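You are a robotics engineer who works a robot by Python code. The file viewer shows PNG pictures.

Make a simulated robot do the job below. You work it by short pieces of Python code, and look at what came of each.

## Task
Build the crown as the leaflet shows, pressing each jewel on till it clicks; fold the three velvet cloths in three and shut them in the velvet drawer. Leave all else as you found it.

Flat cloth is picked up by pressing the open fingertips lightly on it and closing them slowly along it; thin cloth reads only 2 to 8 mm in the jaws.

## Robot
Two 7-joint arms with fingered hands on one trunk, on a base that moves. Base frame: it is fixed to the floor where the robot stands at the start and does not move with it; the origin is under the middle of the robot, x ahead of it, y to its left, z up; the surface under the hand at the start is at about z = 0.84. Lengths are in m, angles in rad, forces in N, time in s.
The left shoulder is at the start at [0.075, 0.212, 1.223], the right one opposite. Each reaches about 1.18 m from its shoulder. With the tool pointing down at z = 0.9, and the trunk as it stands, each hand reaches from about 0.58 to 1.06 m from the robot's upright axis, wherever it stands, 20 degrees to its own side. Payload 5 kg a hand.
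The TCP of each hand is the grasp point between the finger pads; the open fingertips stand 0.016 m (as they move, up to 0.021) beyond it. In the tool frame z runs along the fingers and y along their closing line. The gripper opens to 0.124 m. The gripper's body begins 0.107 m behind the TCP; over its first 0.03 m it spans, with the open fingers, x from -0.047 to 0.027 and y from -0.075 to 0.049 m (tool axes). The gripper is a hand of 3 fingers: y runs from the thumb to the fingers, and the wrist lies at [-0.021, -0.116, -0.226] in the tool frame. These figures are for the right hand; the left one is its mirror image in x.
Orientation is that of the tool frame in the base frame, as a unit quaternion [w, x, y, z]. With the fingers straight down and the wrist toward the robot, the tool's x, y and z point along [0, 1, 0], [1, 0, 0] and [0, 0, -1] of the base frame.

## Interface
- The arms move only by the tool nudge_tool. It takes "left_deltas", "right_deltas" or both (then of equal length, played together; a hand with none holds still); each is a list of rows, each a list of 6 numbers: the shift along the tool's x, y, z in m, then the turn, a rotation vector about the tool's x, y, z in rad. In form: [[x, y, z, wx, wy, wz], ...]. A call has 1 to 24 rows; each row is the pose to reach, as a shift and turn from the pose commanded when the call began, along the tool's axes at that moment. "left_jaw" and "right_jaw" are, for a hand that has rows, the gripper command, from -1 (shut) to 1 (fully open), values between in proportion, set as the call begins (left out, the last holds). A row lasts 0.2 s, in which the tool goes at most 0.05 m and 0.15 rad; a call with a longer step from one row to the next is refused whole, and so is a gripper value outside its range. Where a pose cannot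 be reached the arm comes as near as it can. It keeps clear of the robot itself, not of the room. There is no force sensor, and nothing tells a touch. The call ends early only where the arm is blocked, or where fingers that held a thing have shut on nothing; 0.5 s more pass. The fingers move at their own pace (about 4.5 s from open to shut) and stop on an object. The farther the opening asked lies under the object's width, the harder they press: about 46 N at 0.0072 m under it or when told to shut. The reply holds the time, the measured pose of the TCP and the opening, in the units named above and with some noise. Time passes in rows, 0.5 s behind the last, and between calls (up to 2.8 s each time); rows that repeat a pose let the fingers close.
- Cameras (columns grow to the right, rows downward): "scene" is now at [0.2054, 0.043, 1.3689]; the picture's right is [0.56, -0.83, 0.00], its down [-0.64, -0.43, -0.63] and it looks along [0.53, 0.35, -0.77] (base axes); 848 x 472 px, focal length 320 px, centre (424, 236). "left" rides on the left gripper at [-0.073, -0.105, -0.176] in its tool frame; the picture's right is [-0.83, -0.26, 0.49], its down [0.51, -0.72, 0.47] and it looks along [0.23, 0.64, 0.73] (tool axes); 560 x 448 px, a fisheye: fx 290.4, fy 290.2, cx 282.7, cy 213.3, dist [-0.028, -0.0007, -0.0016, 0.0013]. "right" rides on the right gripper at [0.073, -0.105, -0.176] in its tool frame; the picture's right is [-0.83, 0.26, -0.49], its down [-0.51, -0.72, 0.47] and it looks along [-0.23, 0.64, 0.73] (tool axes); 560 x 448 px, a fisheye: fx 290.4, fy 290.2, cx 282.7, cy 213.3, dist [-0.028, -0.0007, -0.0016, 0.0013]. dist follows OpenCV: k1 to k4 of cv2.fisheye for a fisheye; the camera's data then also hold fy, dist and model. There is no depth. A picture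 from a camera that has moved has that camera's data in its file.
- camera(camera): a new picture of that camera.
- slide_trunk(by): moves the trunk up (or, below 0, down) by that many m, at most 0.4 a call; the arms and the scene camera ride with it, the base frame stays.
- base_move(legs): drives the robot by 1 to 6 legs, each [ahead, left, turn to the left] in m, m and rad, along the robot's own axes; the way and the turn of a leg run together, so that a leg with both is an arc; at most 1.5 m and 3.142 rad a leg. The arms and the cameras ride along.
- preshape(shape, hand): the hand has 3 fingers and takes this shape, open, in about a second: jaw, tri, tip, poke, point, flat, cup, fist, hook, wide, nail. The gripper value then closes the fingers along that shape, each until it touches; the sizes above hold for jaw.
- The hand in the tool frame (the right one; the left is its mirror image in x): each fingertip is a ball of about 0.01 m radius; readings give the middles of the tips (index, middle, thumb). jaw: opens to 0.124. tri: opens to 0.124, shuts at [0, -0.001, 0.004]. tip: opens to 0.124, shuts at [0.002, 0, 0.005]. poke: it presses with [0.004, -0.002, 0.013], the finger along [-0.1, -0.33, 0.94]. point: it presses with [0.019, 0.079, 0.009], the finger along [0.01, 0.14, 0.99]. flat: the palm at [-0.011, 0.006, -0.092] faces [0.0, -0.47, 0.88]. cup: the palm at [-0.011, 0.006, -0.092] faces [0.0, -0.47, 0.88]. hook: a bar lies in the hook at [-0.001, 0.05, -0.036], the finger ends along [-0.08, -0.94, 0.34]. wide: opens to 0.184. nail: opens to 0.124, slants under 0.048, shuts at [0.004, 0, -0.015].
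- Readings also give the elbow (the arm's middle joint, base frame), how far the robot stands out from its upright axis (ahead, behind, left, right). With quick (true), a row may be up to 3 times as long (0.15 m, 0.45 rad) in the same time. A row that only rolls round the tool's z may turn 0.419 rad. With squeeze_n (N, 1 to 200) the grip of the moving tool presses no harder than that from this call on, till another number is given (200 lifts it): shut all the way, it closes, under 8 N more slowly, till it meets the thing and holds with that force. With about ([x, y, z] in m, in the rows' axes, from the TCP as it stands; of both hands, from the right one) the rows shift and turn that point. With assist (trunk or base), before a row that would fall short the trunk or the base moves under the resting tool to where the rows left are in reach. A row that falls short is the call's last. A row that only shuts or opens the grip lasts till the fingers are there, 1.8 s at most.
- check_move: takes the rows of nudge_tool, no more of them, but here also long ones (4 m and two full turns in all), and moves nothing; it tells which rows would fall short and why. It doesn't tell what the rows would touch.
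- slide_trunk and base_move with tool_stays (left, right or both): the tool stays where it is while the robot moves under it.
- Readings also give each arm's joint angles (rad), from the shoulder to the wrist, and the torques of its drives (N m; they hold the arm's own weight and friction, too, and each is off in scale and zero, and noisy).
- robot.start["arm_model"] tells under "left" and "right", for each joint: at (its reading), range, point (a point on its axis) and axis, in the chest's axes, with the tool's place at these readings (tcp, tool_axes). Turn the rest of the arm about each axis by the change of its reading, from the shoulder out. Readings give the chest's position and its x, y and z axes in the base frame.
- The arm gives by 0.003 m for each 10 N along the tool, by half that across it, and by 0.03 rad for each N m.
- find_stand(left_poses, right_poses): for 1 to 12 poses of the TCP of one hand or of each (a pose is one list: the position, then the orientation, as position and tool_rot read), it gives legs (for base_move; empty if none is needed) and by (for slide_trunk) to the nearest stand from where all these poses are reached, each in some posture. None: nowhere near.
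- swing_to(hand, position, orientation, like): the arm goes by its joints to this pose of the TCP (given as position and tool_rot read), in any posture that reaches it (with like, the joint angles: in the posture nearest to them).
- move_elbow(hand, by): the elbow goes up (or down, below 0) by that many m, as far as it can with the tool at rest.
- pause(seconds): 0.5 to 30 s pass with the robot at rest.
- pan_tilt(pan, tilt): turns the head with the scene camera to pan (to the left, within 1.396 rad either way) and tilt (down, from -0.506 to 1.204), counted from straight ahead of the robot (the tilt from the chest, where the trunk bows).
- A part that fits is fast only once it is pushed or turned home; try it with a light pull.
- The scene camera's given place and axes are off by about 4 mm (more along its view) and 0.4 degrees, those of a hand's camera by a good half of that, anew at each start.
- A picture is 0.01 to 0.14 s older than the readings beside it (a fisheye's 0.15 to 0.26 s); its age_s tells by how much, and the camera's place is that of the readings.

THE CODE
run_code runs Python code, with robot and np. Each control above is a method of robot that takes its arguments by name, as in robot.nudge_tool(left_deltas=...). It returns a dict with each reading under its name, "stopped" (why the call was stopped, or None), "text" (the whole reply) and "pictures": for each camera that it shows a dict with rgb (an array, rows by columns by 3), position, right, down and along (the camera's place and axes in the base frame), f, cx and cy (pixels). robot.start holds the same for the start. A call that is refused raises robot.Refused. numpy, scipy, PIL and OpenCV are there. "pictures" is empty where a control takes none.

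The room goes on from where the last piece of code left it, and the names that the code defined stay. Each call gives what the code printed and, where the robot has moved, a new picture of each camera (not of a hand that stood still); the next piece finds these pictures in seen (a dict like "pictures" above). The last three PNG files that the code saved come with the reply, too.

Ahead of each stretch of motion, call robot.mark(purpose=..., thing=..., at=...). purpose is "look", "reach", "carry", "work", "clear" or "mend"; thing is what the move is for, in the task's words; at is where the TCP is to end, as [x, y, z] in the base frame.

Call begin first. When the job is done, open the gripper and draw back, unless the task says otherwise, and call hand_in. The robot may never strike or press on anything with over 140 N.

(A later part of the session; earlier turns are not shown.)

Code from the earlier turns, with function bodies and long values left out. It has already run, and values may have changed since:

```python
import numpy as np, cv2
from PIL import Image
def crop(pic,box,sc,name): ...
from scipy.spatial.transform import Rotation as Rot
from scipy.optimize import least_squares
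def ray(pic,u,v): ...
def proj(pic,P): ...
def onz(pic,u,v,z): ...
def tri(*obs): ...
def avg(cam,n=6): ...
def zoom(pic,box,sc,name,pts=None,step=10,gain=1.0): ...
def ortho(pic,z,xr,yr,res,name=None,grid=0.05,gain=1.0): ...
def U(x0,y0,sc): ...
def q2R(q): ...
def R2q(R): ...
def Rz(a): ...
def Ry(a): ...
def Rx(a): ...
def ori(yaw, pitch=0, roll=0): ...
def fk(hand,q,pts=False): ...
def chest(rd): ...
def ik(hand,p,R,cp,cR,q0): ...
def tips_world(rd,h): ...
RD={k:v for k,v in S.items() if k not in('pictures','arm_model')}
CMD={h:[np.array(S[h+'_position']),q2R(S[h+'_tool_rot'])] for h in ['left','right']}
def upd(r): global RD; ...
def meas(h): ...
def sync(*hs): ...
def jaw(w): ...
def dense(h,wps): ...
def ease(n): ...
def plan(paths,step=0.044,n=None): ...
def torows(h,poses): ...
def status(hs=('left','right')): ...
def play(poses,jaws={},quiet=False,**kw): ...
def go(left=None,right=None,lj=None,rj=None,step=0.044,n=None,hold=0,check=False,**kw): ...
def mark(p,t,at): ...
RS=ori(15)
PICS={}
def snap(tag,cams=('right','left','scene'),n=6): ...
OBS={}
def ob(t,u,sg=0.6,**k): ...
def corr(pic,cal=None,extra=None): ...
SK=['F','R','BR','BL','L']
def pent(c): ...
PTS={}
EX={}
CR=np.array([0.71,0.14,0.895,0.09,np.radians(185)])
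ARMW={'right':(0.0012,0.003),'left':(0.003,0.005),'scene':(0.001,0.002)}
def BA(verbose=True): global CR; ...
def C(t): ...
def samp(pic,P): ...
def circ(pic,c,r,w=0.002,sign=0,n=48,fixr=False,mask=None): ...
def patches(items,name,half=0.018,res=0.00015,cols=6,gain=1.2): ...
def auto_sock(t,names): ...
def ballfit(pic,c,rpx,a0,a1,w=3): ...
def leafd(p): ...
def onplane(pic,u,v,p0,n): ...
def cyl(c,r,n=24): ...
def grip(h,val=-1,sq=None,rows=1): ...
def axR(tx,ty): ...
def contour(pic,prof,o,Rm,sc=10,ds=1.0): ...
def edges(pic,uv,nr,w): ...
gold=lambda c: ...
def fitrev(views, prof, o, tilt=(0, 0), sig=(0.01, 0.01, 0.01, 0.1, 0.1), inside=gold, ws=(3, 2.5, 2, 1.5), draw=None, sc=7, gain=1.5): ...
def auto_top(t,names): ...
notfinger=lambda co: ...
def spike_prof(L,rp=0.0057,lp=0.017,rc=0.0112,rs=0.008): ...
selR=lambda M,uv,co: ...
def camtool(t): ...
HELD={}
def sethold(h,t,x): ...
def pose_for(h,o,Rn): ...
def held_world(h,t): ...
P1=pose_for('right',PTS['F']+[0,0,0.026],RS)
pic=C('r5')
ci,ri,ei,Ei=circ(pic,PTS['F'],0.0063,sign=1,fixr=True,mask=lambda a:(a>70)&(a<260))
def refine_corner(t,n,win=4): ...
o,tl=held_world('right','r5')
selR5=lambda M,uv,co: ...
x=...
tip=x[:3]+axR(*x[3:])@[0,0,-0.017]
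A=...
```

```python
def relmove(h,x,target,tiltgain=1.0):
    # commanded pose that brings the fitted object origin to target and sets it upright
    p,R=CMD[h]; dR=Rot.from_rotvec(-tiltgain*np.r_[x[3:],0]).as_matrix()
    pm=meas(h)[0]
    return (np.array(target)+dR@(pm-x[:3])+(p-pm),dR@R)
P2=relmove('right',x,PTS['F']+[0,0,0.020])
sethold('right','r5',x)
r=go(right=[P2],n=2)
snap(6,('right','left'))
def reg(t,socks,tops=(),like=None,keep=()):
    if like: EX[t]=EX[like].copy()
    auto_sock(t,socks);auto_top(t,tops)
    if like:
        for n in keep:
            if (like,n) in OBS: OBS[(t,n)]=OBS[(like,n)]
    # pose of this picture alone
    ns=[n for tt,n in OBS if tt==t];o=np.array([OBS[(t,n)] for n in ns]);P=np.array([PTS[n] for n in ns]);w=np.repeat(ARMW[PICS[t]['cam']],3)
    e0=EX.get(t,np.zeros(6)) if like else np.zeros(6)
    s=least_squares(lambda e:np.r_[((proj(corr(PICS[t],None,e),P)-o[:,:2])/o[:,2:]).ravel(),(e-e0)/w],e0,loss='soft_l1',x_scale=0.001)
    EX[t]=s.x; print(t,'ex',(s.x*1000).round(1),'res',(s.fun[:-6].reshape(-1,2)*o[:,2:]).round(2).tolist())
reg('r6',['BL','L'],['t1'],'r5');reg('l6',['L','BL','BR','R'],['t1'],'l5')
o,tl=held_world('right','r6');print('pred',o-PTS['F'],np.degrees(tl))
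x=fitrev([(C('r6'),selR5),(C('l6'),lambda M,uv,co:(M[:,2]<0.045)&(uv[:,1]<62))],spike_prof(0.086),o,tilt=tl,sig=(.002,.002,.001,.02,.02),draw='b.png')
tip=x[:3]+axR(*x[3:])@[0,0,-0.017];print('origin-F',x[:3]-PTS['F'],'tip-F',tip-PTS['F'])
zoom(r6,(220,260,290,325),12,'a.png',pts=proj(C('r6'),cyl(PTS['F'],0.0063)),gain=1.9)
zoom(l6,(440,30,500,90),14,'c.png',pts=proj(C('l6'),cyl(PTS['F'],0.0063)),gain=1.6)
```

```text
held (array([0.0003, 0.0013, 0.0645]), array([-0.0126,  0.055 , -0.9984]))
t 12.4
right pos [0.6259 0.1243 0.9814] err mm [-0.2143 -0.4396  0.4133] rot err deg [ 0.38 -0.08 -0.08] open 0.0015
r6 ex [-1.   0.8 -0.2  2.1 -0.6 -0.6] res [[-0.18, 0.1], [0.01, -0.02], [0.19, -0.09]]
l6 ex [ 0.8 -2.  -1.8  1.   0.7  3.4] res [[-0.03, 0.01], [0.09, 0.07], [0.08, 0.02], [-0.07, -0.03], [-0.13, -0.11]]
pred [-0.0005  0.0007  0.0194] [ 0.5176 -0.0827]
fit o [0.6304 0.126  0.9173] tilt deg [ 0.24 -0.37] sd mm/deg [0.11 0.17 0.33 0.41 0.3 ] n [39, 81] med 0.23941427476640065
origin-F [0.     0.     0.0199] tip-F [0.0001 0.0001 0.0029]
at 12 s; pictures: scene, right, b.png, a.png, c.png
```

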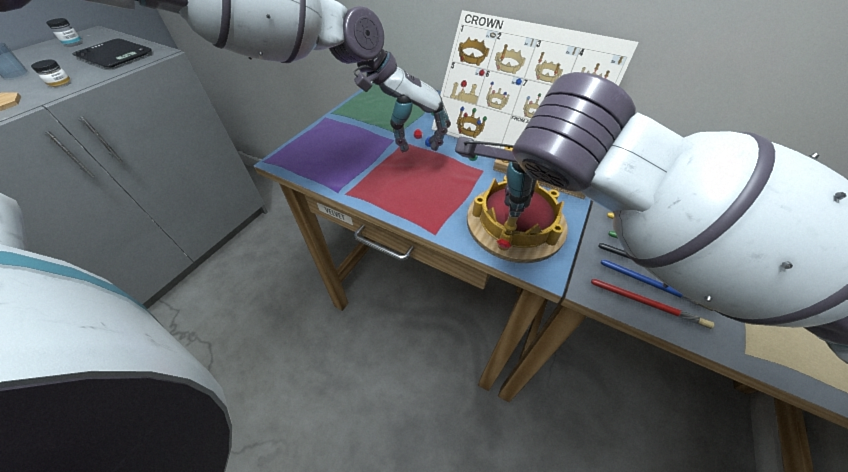

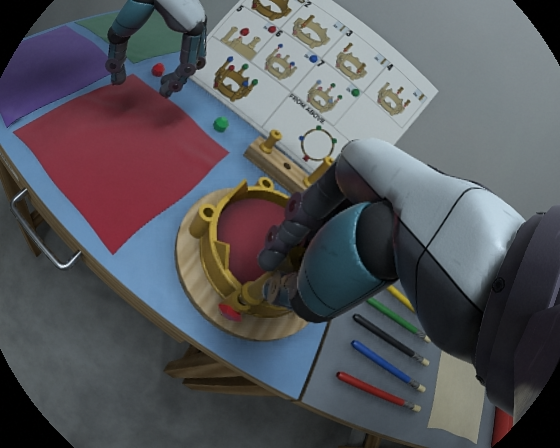

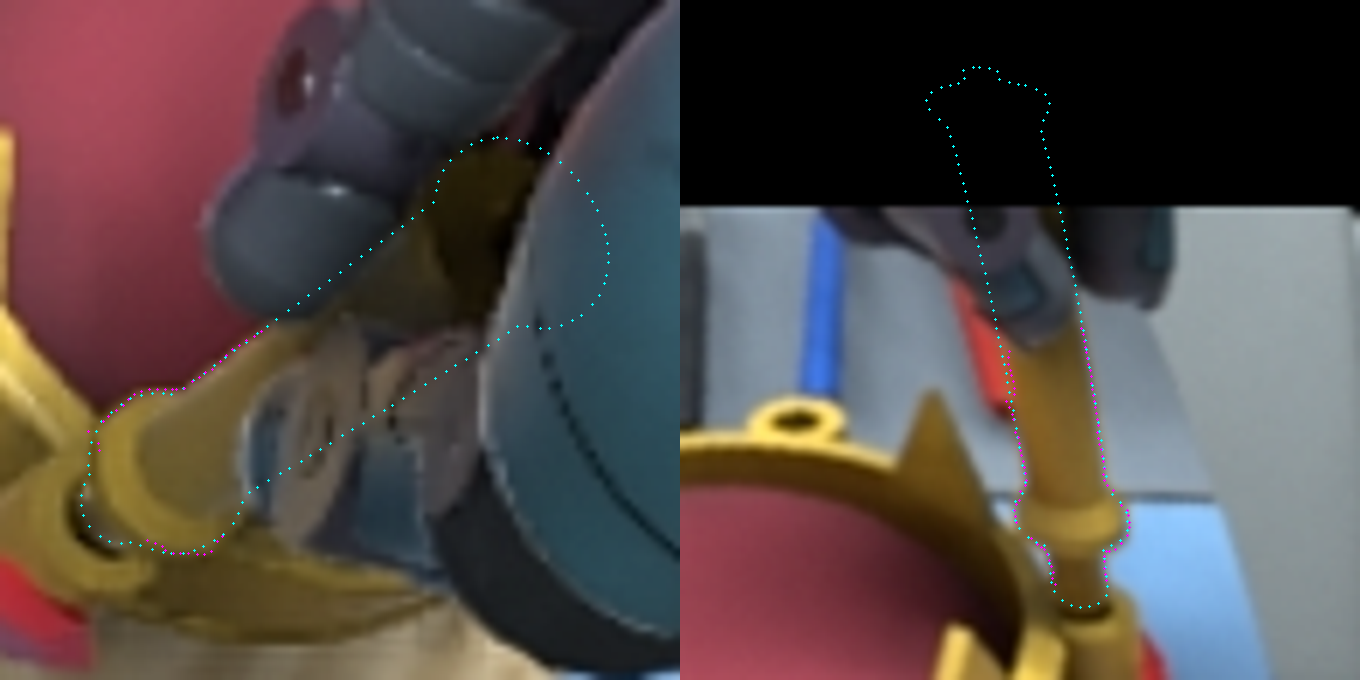

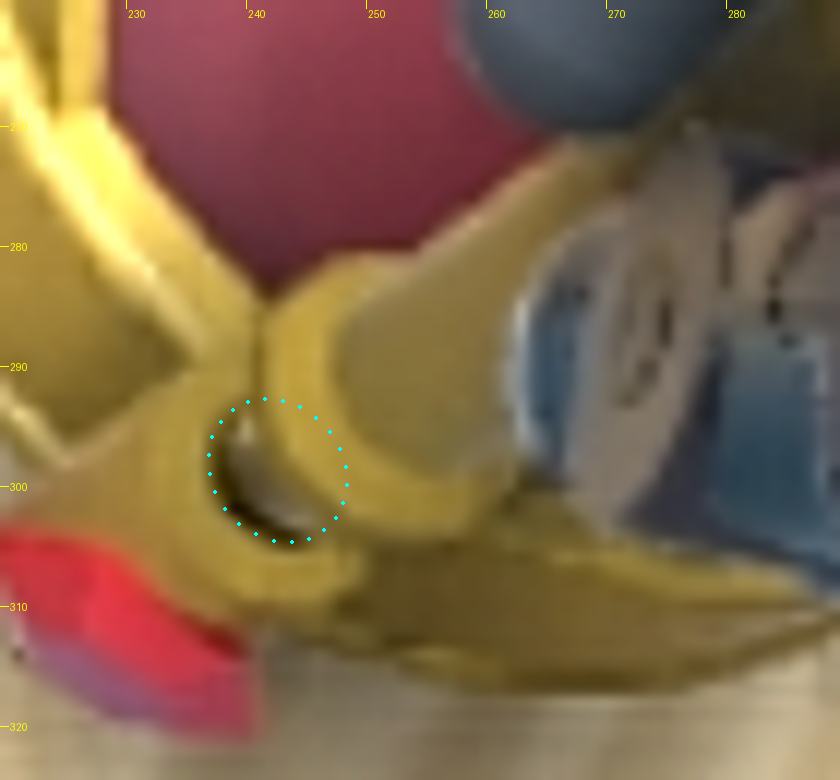

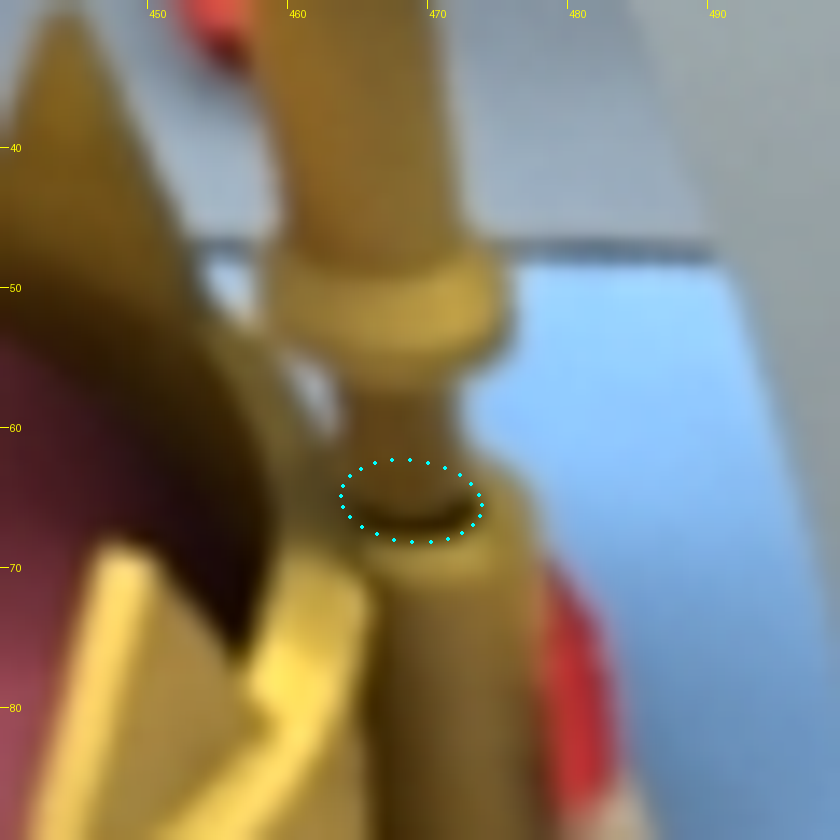

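```python
def force(h,rd0,rd1=None):
    rd1=rd1 or RD; cp,cR=chest(rd1); p,R,P,A=fk(h,rd1[h+'_joint angles'],True)
    J=np.array([cR@np.cross(A[i],p-P[i]) for i in range(7)])
    dt=np.array(rd1[h+'_joint torques'])-np.array(rd0[h+'_joint torques'])
    w=np.array([.4,.4,.6,.6,1.5,1.5,2.]); F=np.linalg.lstsq(J*w[:,None],dt*w,rcond=None)[0]
    print('push force on the world ~',F.round(1),'dtau',dt.round(2)); return F
rd0=RD; p=CMD['right'][0]
mark('work','tall spike',p+[0,0,-0.022])
r=go(right=[p+[0,0,-0.022]],step=0.005)
force('right',rd0)
snap(7,('right','left'))
zoom(r7,(220,240,310,325),9,'a.png',pts=proj(corr(r7),cyl(PTS['F'],0.0063)),gain=1.9)
zoom(l7,(430,10,510,100),9,'c.png',pts=proj(corr(l7,None,EX['l6']),cyl(PTS['F'],0.0063)),gain=1.6);print(RD['right_fingertips'])
```

```text
t 14.1
right pos [0.6263 0.1249 0.9619] err mm [0.1857 0.1604 2.9133] rot err deg [ 0.63 -0.13 -0.08] open 0.0019
push force on the world ~ [-1.7 -0.7 -4.9] dtau [-3.73  0.74 -2.9   0.34  0.78 -0.42 -0.05]
[[0.0135, 0.0077, 0.0047], [-0.0129, 0.0108, 0.0033], [-0.0003, -0.0123, 0.003]]
at 14 s; pictures: scene, right, a.png, c.png
```

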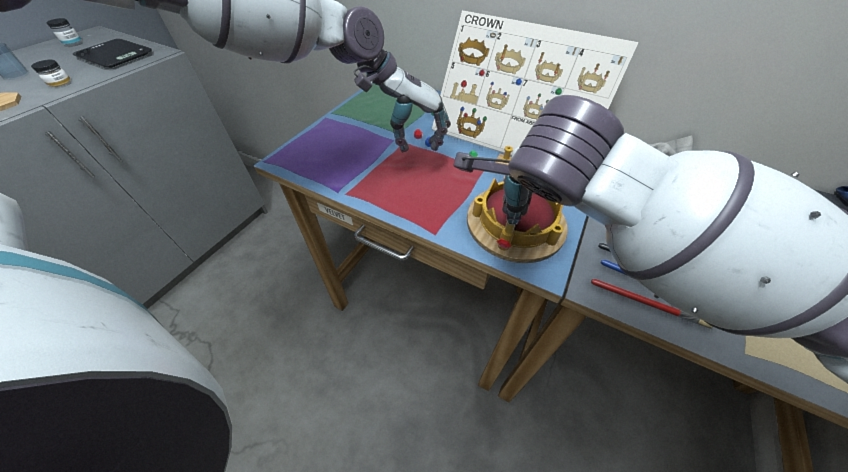

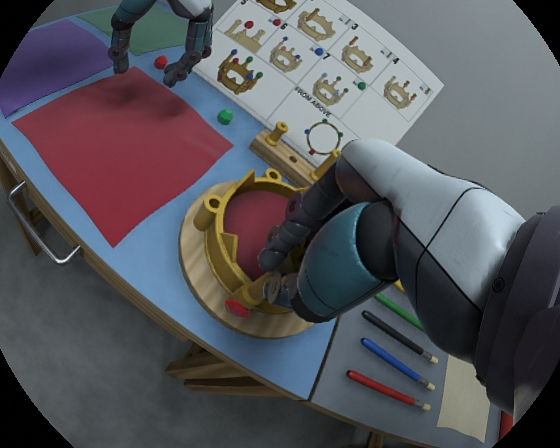

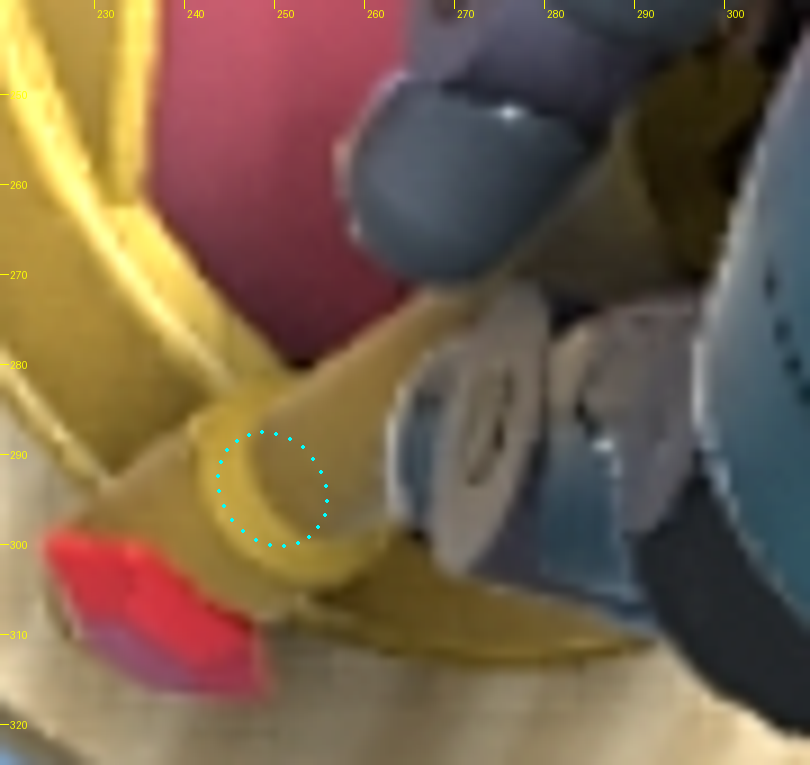

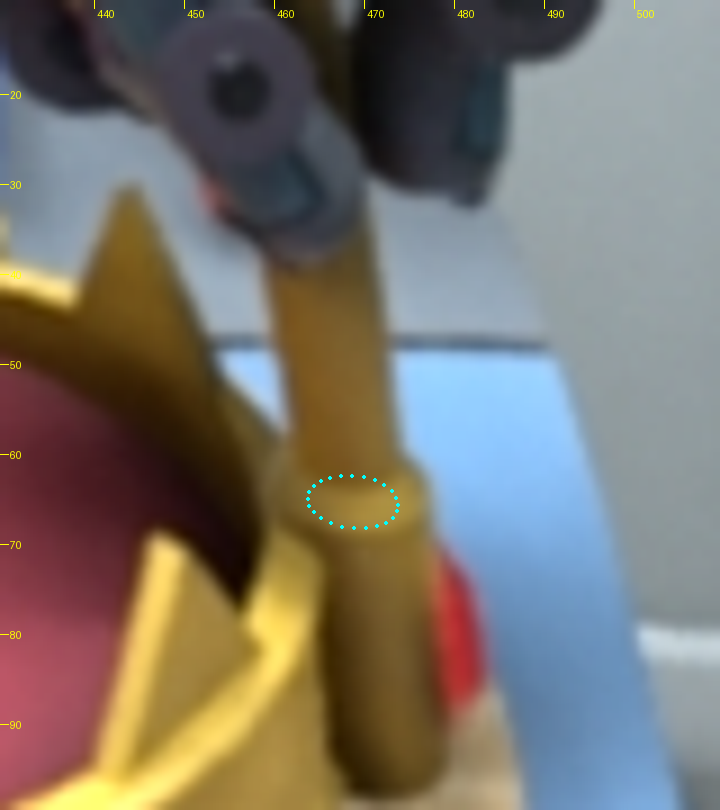

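```python
p=CMD['right'][0]
r=go(right=[p+[0,0,-0.009]],step=0.004)
force('right',rd0)
snap(8,('right','left'))
def side(pics,box,sc,name,gain=1.5):
    x0,y0,x1,y1=box
    Image.fromarray(np.hstack([np.array(Image.fromarray(np.clip(p['rgb'][y0:y1,x0:x1]*float(gain),0,255).astype(np.uint8)).resize((int((x1-x0)*sc),int((y1-y0)*sc)),Image.BICUBIC)) for p in pics])).save(name)
side([r7,r8],(220,240,310,325),8,'a.png',1.8);side([l7,l8],(430,10,510,100),8,'b.png');print(RD['right_fingertips'])
```

```text
t 15.0
right pos [0.6254 0.1251 0.9605] err mm [-0.7143  0.3604 10.5133] rot err deg [ 0.42 -0.4  -0.08] open 0.0015
push force on the world ~ [  1.9   2.9 -20.7] dtau [-11.36   1.74 -10.09  -2.84   1.88  -0.38  -0.1 ]
[[0.0153, 0.0044, 0.004], [-0.0128, 0.012, 0.0039], [-0.0003, -0.0103, 0.0032]]
at 15 s; pictures: scene, a.png, b.png
```

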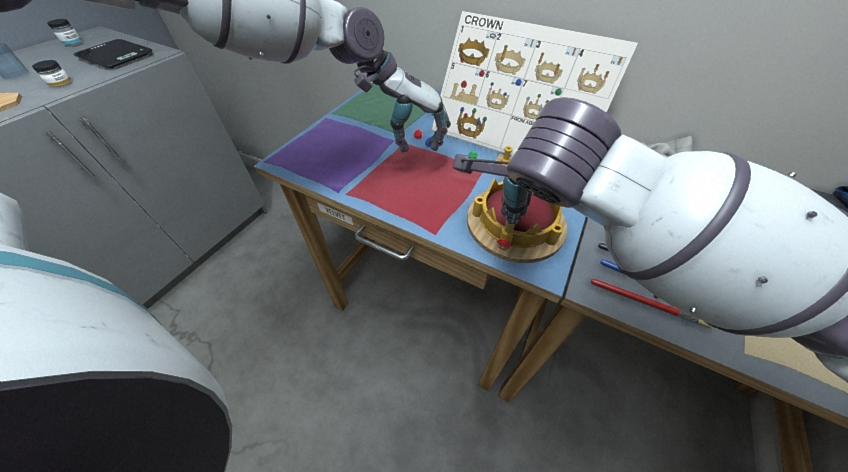

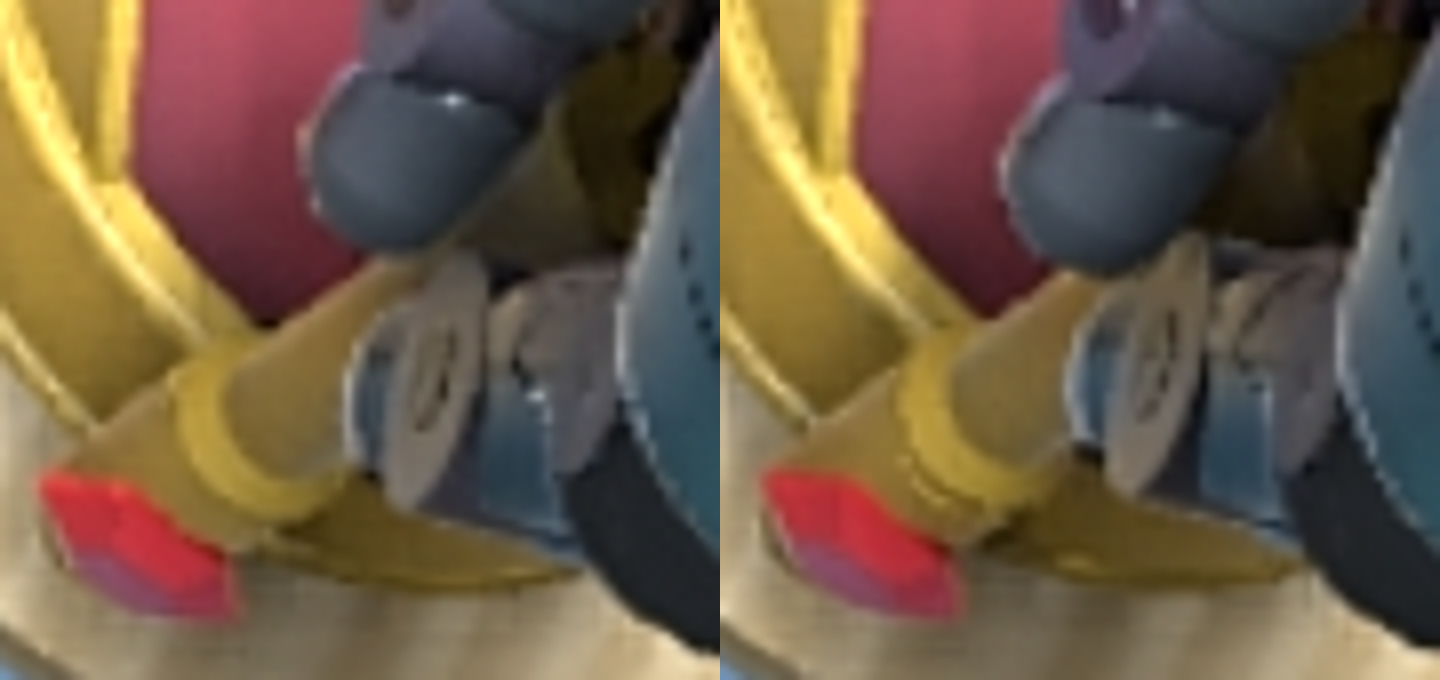

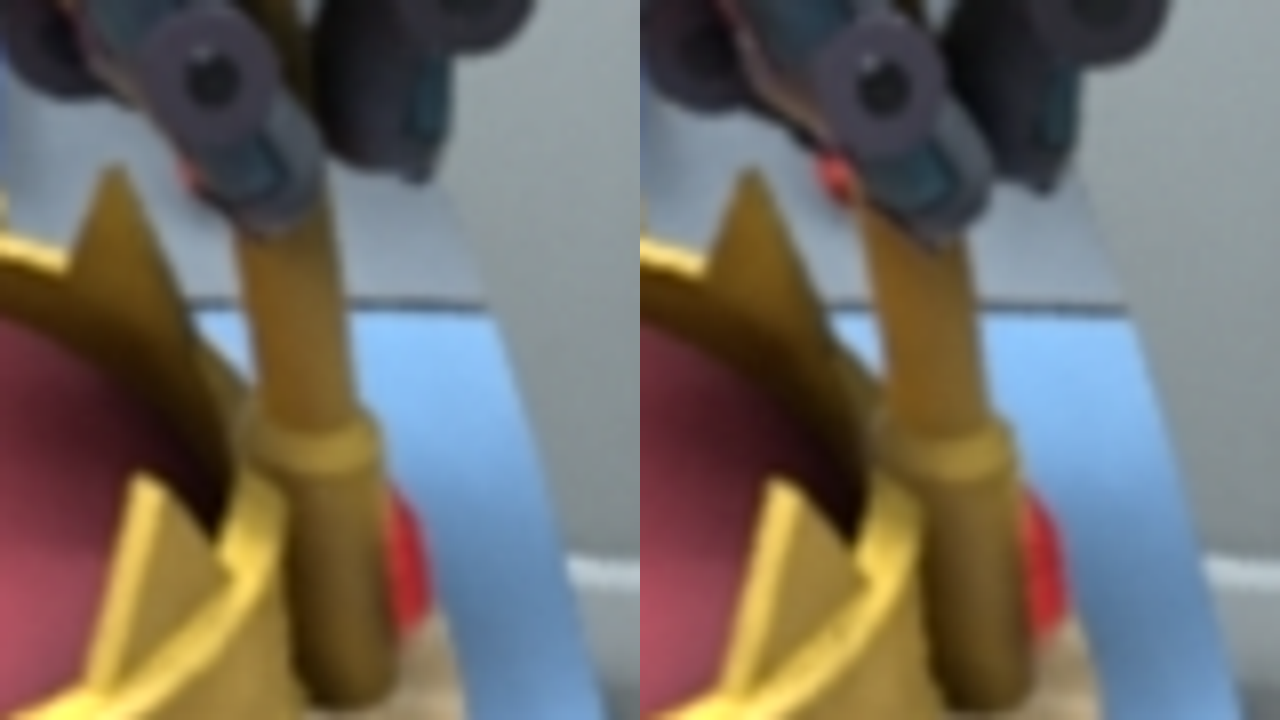

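```python
p=CMD['right'][0].copy(); p[2]=0.9650
r=go(right=[p],step=0.006)
force('right',rd0)
snap(9,('right','left'))
side([r7,r9],(220,240,310,325),8,'a.png',1.8);side([l7,l9],(430,10,510,110),8,'b.png');print(RD['right_fingertips'])
```

```text
t 16.3
right pos [0.6257 0.1245 0.9653] err mm [-0.4143 -0.2396  0.3   ] rot err deg [ 0.2   0.06 -0.09] open 0.0004
push force on the world ~ [-1.7 -1.1  1.4] dtau [ 0.2  -0.2   0.35  0.82  0.19 -0.22  0.05]
[[0.0127, 0.0061, 0.0054], [-0.0125, 0.0132, 0.0056], [-0.0004, -0.0091, 0.0031]]
at 16 s; pictures: scene, right, a.png, b.png
```

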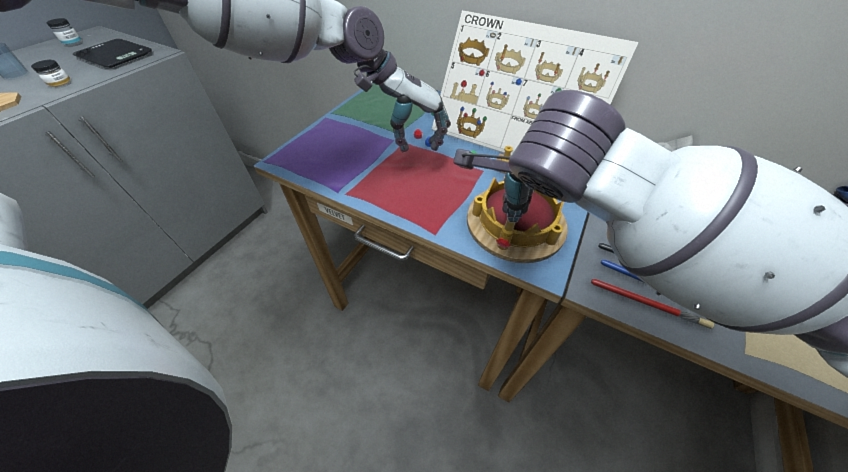

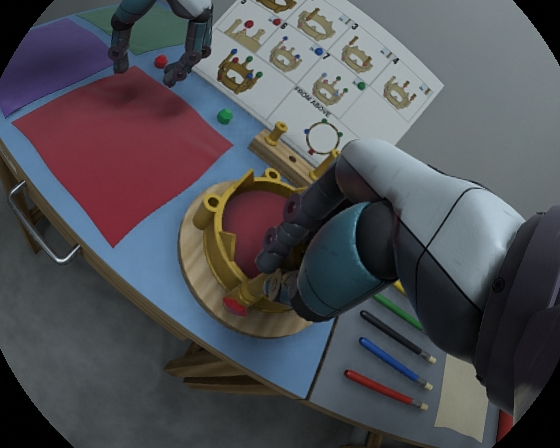

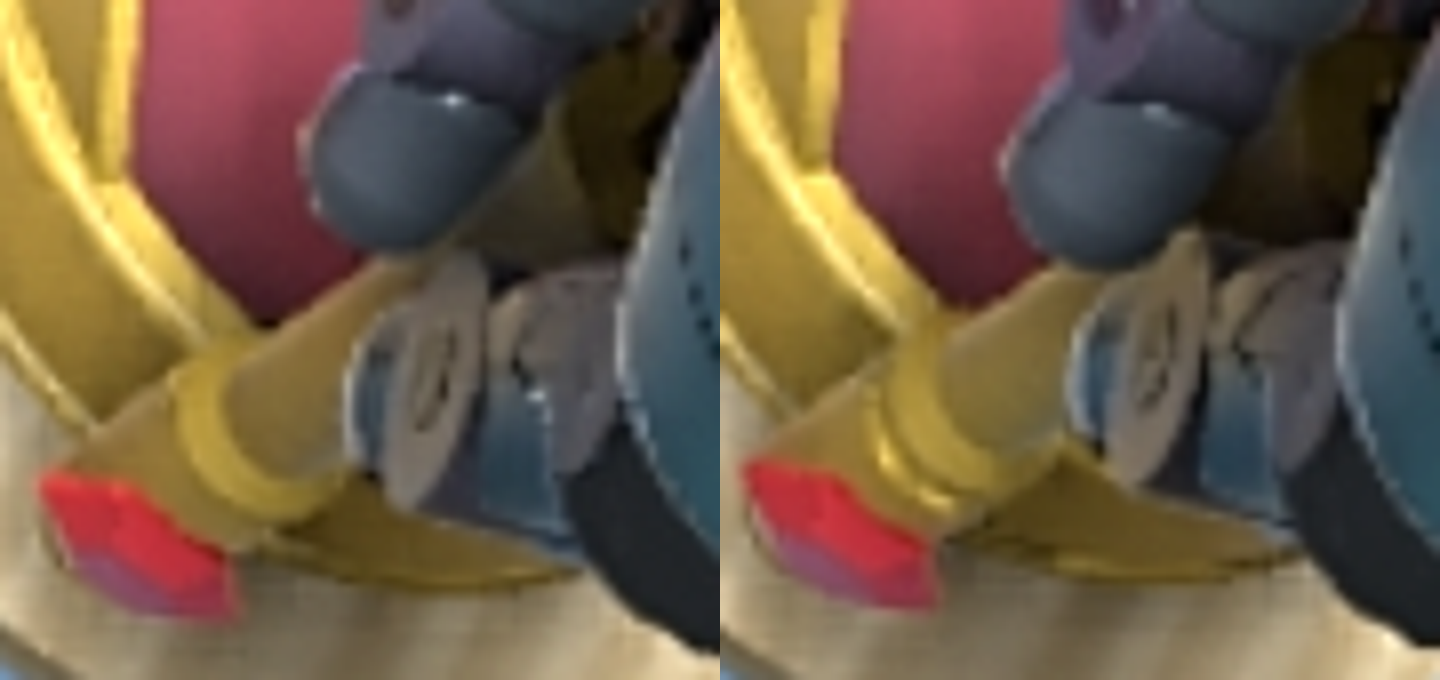

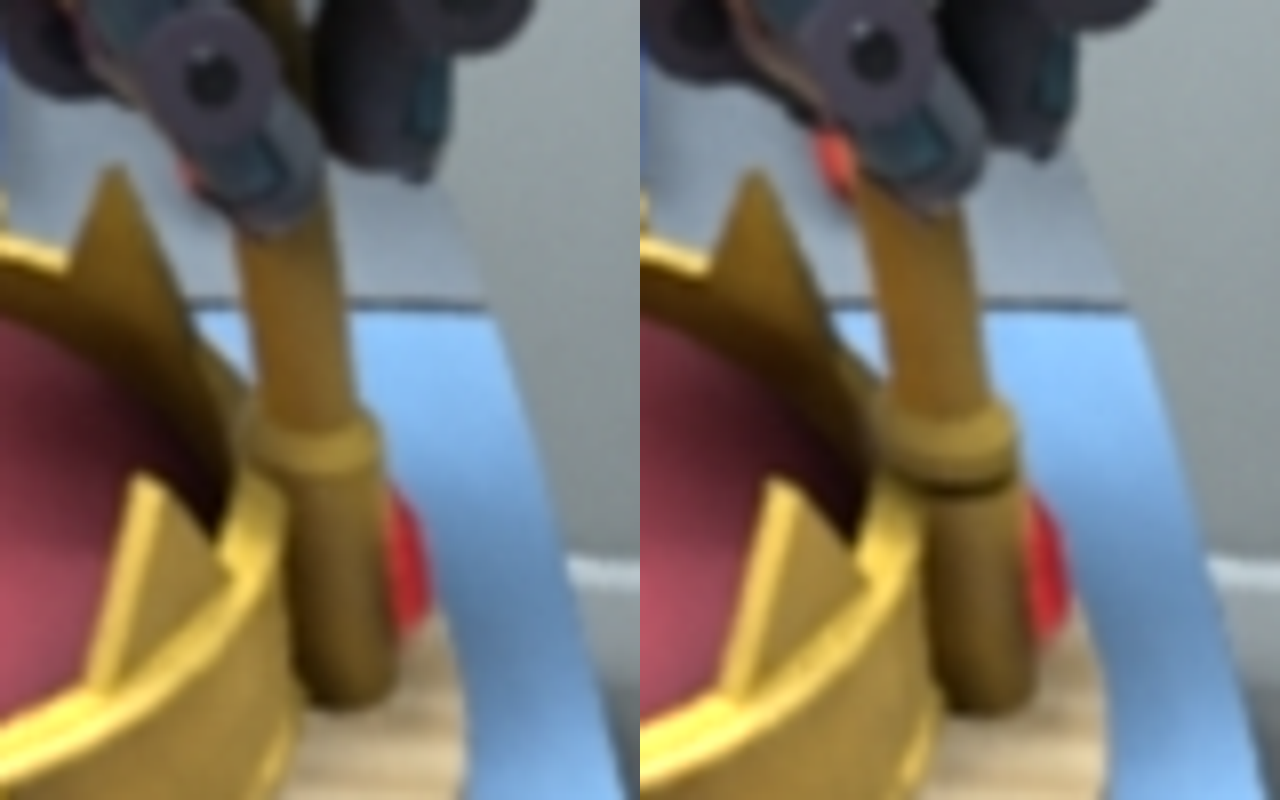

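```python
p=CMD['right'][0].copy(); p[2]=0.9605
r=go(right=[p],n=2)
Rr=CMD['right'][1]
top=PTS['F']+[0,0,0.091]
pp=top-RS@np.array([0,-0.005,0])+[0,0,0.021]
mark('work','tall spike',pp)
poses=plan({'right':[(p+[0.002,0,0.03],Rr),(pp,RS)]},step=0.02)
poses['right']=[tuple(CMD['right'])]+poses['right']
r=play(poses,{'right':jaw(0.026)})
r=grip('right',-1,25)
snap(10)
T=tips_world(RD,'right')
zoom(r10,(210,220,330,340),8,'a.png',pts=proj(corr(r10),np.r_[T,[top],cyl(top-[0,0,0.005],0.0105)]),gain=1.8)
zoom(l10,(420,0,520,110),8,'b.png',gain=1.4)
zoom(s10,(470,150,570,260),8,'c.png',pts=proj(corr(s10),np.r_[T,[top]]),gain=1.4)
```

```text
t 16.8
right pos [0.6256 0.1249 0.9619] err mm [-0.5143  0.1604  1.4   ] rot err deg [ 0.27  0.15 -0.09] open 0.0
t 19.0
right pos [0.6351 0.1275 1.0101] err mm [-0.0779  0.2042  0.6192] rot err deg [-0.16 -0.02  0.11] open 0.0293
t 20.9
right pos [0.635  0.1273 1.0102] err mm [-0.1779  0.0042  0.7192] rot err deg [-0.07 -0.09  0.11] open 0.0
[[0.0132, 0.0063, 0.0048], [-0.0115, 0.0058, 0.0054], [0.0003, -0.0094, 0.002]]
at 21 s; pictures: scene, right, a.png, b.png, c.png
```

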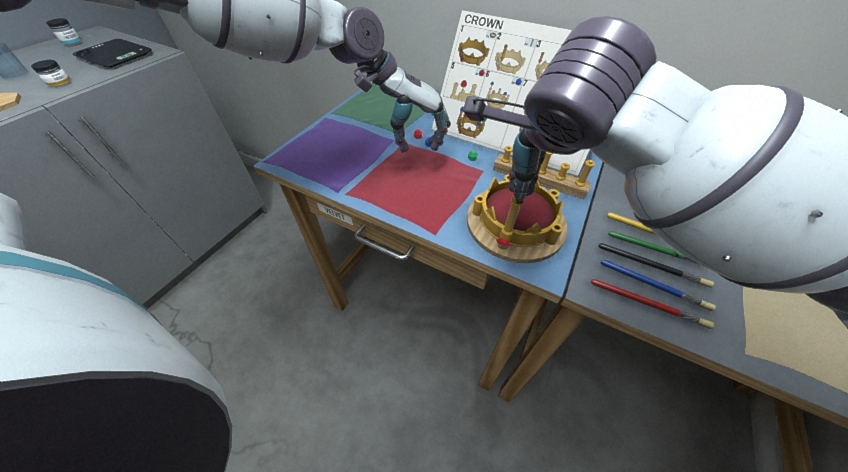

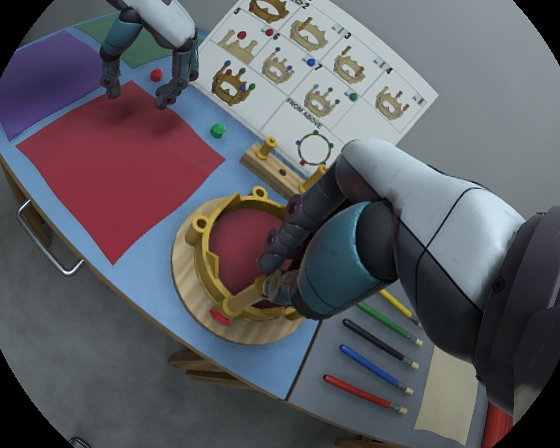

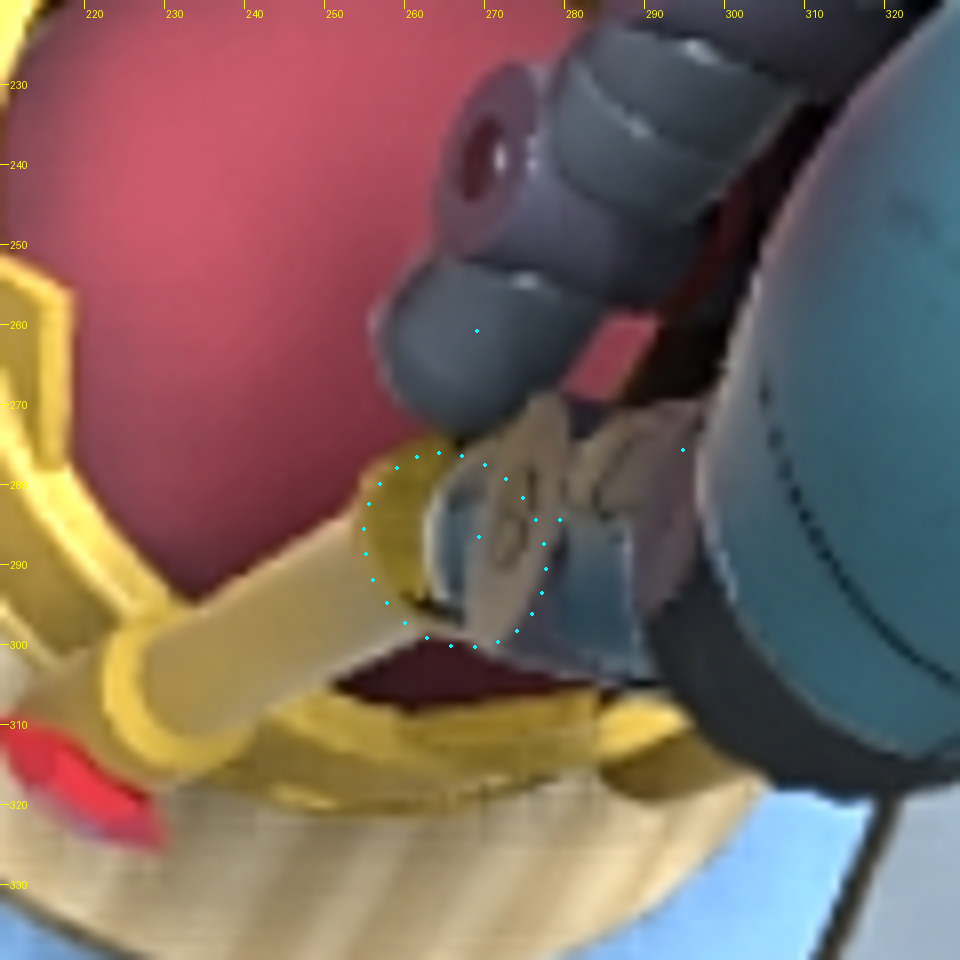

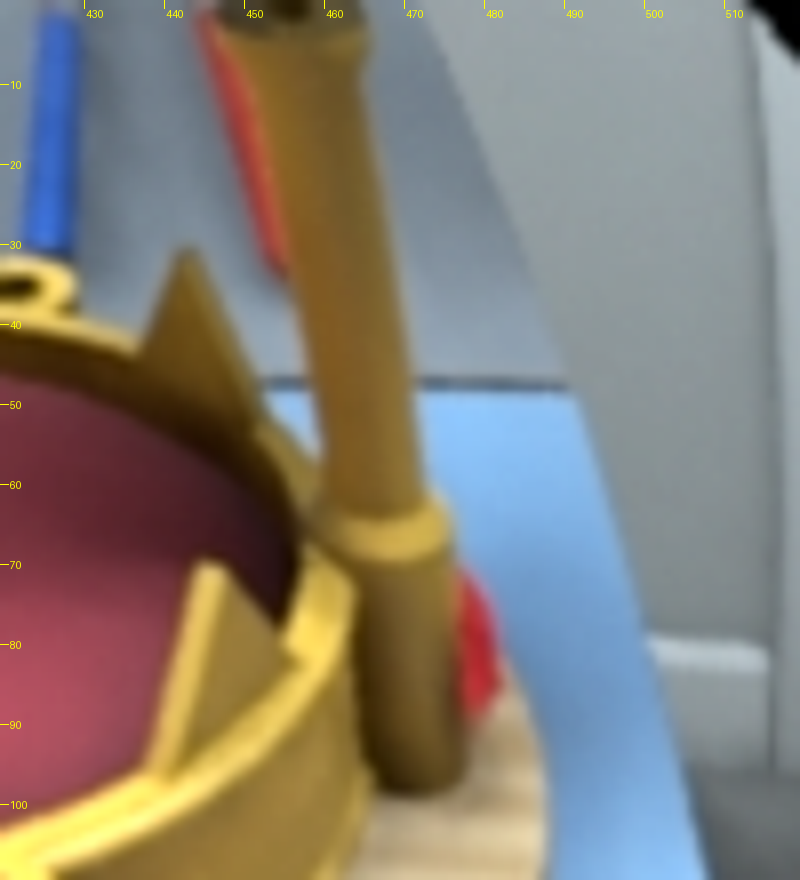

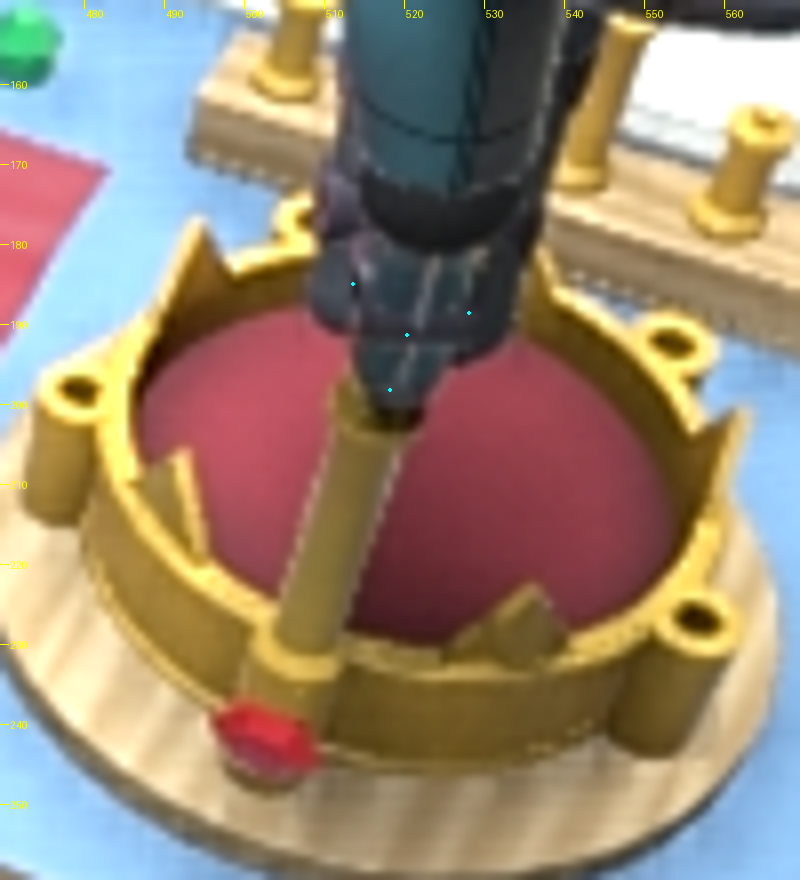

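```python
rd0=RD; p=CMD['right'][0]+[0.0018,0.0012,0]
r=go(right=[p+[0,0,-0.004],p+[0,0,-0.029]],step=0.006)
force('right',rd0)
snap(11)
side([r10,r11],(210,230,310,330),7,'a.png',1.8);side([l10,l11],(430,0,510,110),8,'b.png');print(RD['right_fingertips'])
```

```text
t 22.8
right pos [0.633  0.1282 0.9968] err mm [-3.9779 -0.2958 16.3192] rot err deg [ 0.43 -0.76  0.11] open 0.0011
push force on the world ~ [  9.   4. -33.] dtau [-16.41   4.84 -15.19  -6.75   1.41  -0.85  -0.14]
[[0.0141, 0.0035, 0.0037], [-0.0163, 0.0015, 0.0031], [-0.0002, 0.003, -0.003]]
at 23 s; pictures: scene, right, left, a.png, b.png
```

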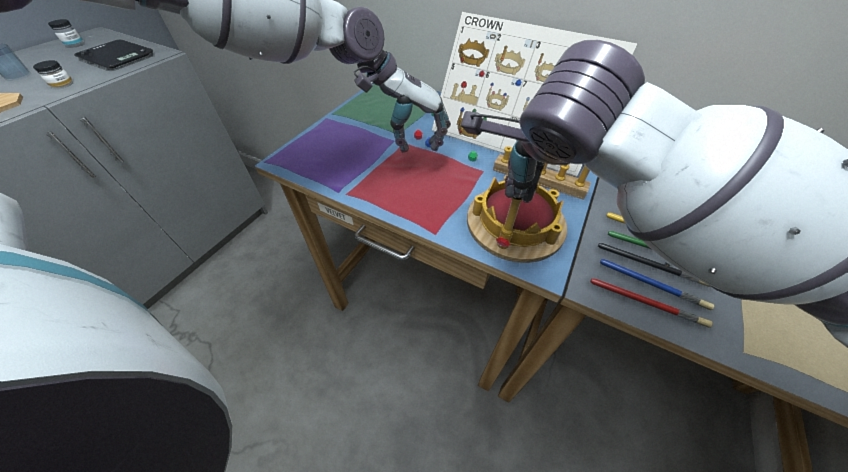

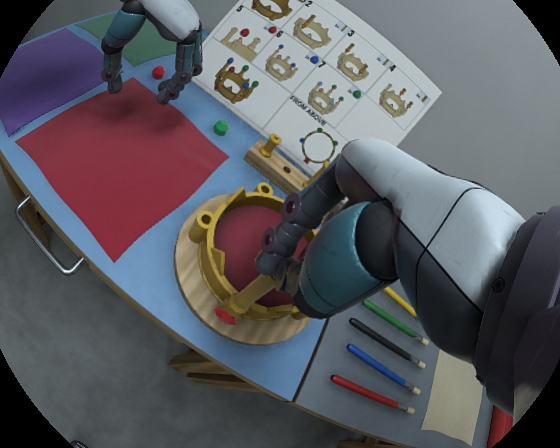

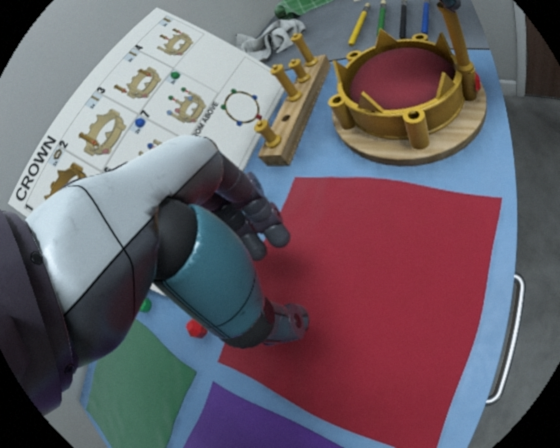

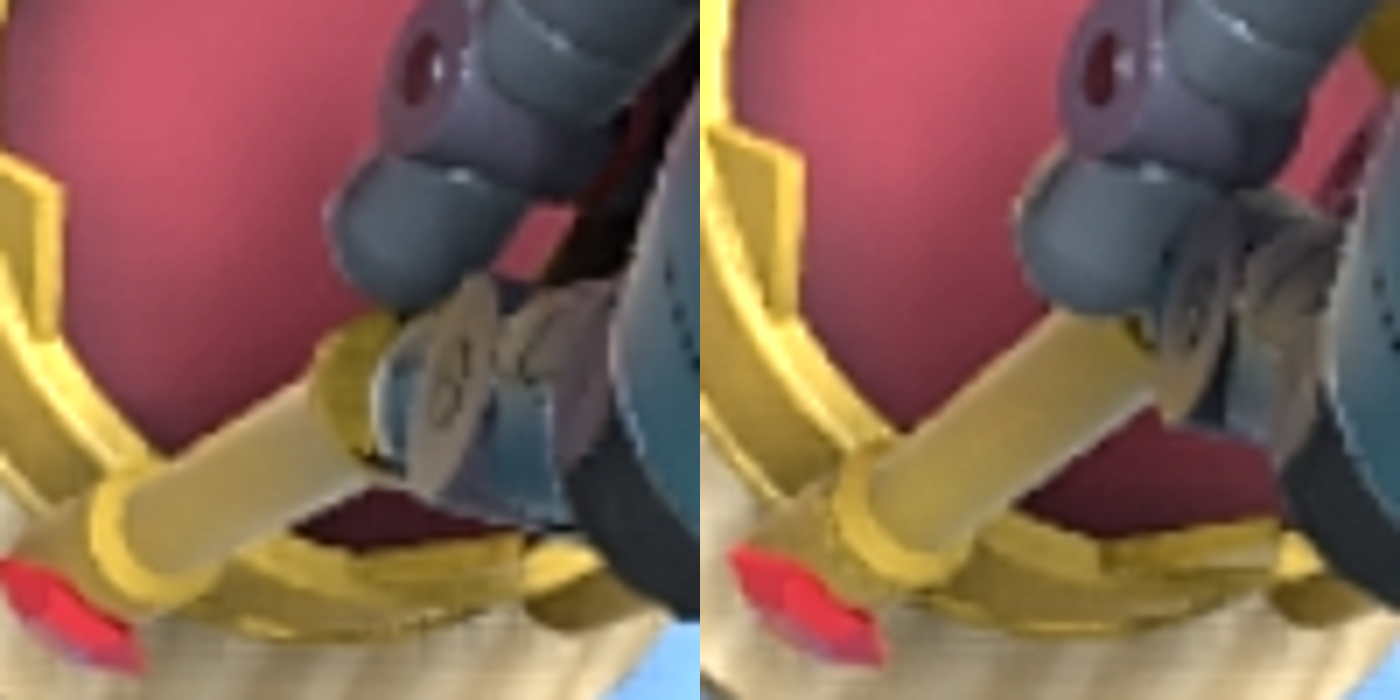

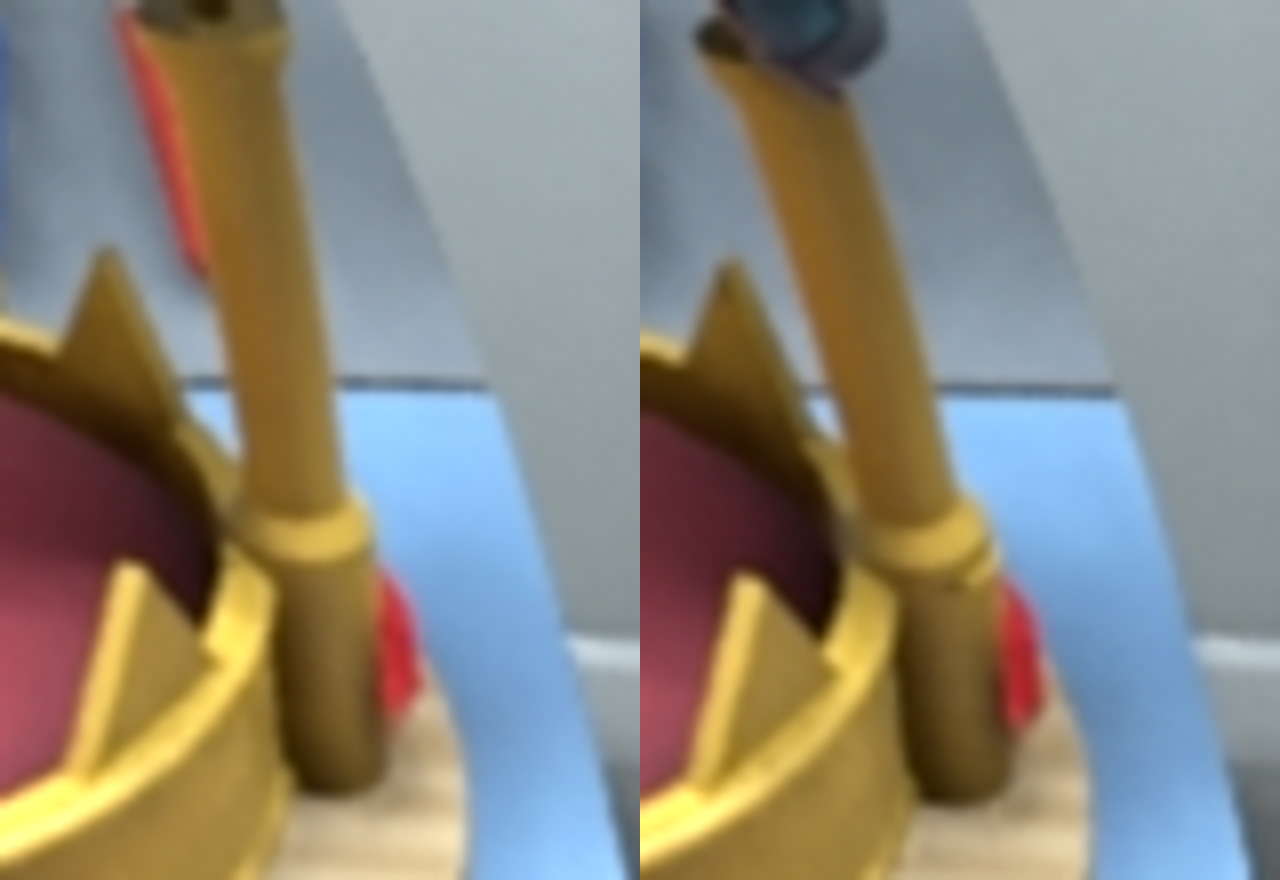

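```python
p=CMD['right'][0].copy(); p[2]=1.022; p[0]-=0.002
mark('clear','tall spike',p)
r=go(right=[p],step=0.012)
OFF=np.array([-0.0007,0.004,0])
g=PTS['t3']-RS@OFF+[0,0,-0.016]
mark('reach','medium spike',g)
r=go(right=[[0.76,0.135,1.02],[g[0]-0.008,g[1]-0.001,0.975],[g[0],g[1],0.94],g],rj=jaw(0.036))
snap(12)
T=tips_world(RD,'right')
zoom(r12,(190,180,350,360),6.5,'a.png',pts=proj(corr(r12),np.r_[T,cyl(PTS['t3'],0.0105)]),gain=1.6)
zoom(l12,(230,0,510,170),5,'b.png',pts=proj(corr(l12,None,EX['l6']),np.r_[T,[PTS[n] for n in SK]]),gain=1.3)
```

```text
t 24.3
right pos [0.6353 0.1279 1.0225] err mm [ 0.3221 -0.5958  0.5   ] rot err deg [-0.07 -0.09  0.11] open 0.0
t 26.7
right pos [0.8829 0.144  0.9117] err mm [ 0.5701  0.0192 -0.0211] rot err deg [ 0.25 -0.05 -0.05] open 0.0369
at 27 s; pictures: scene, right, left, a.png, b.png
```

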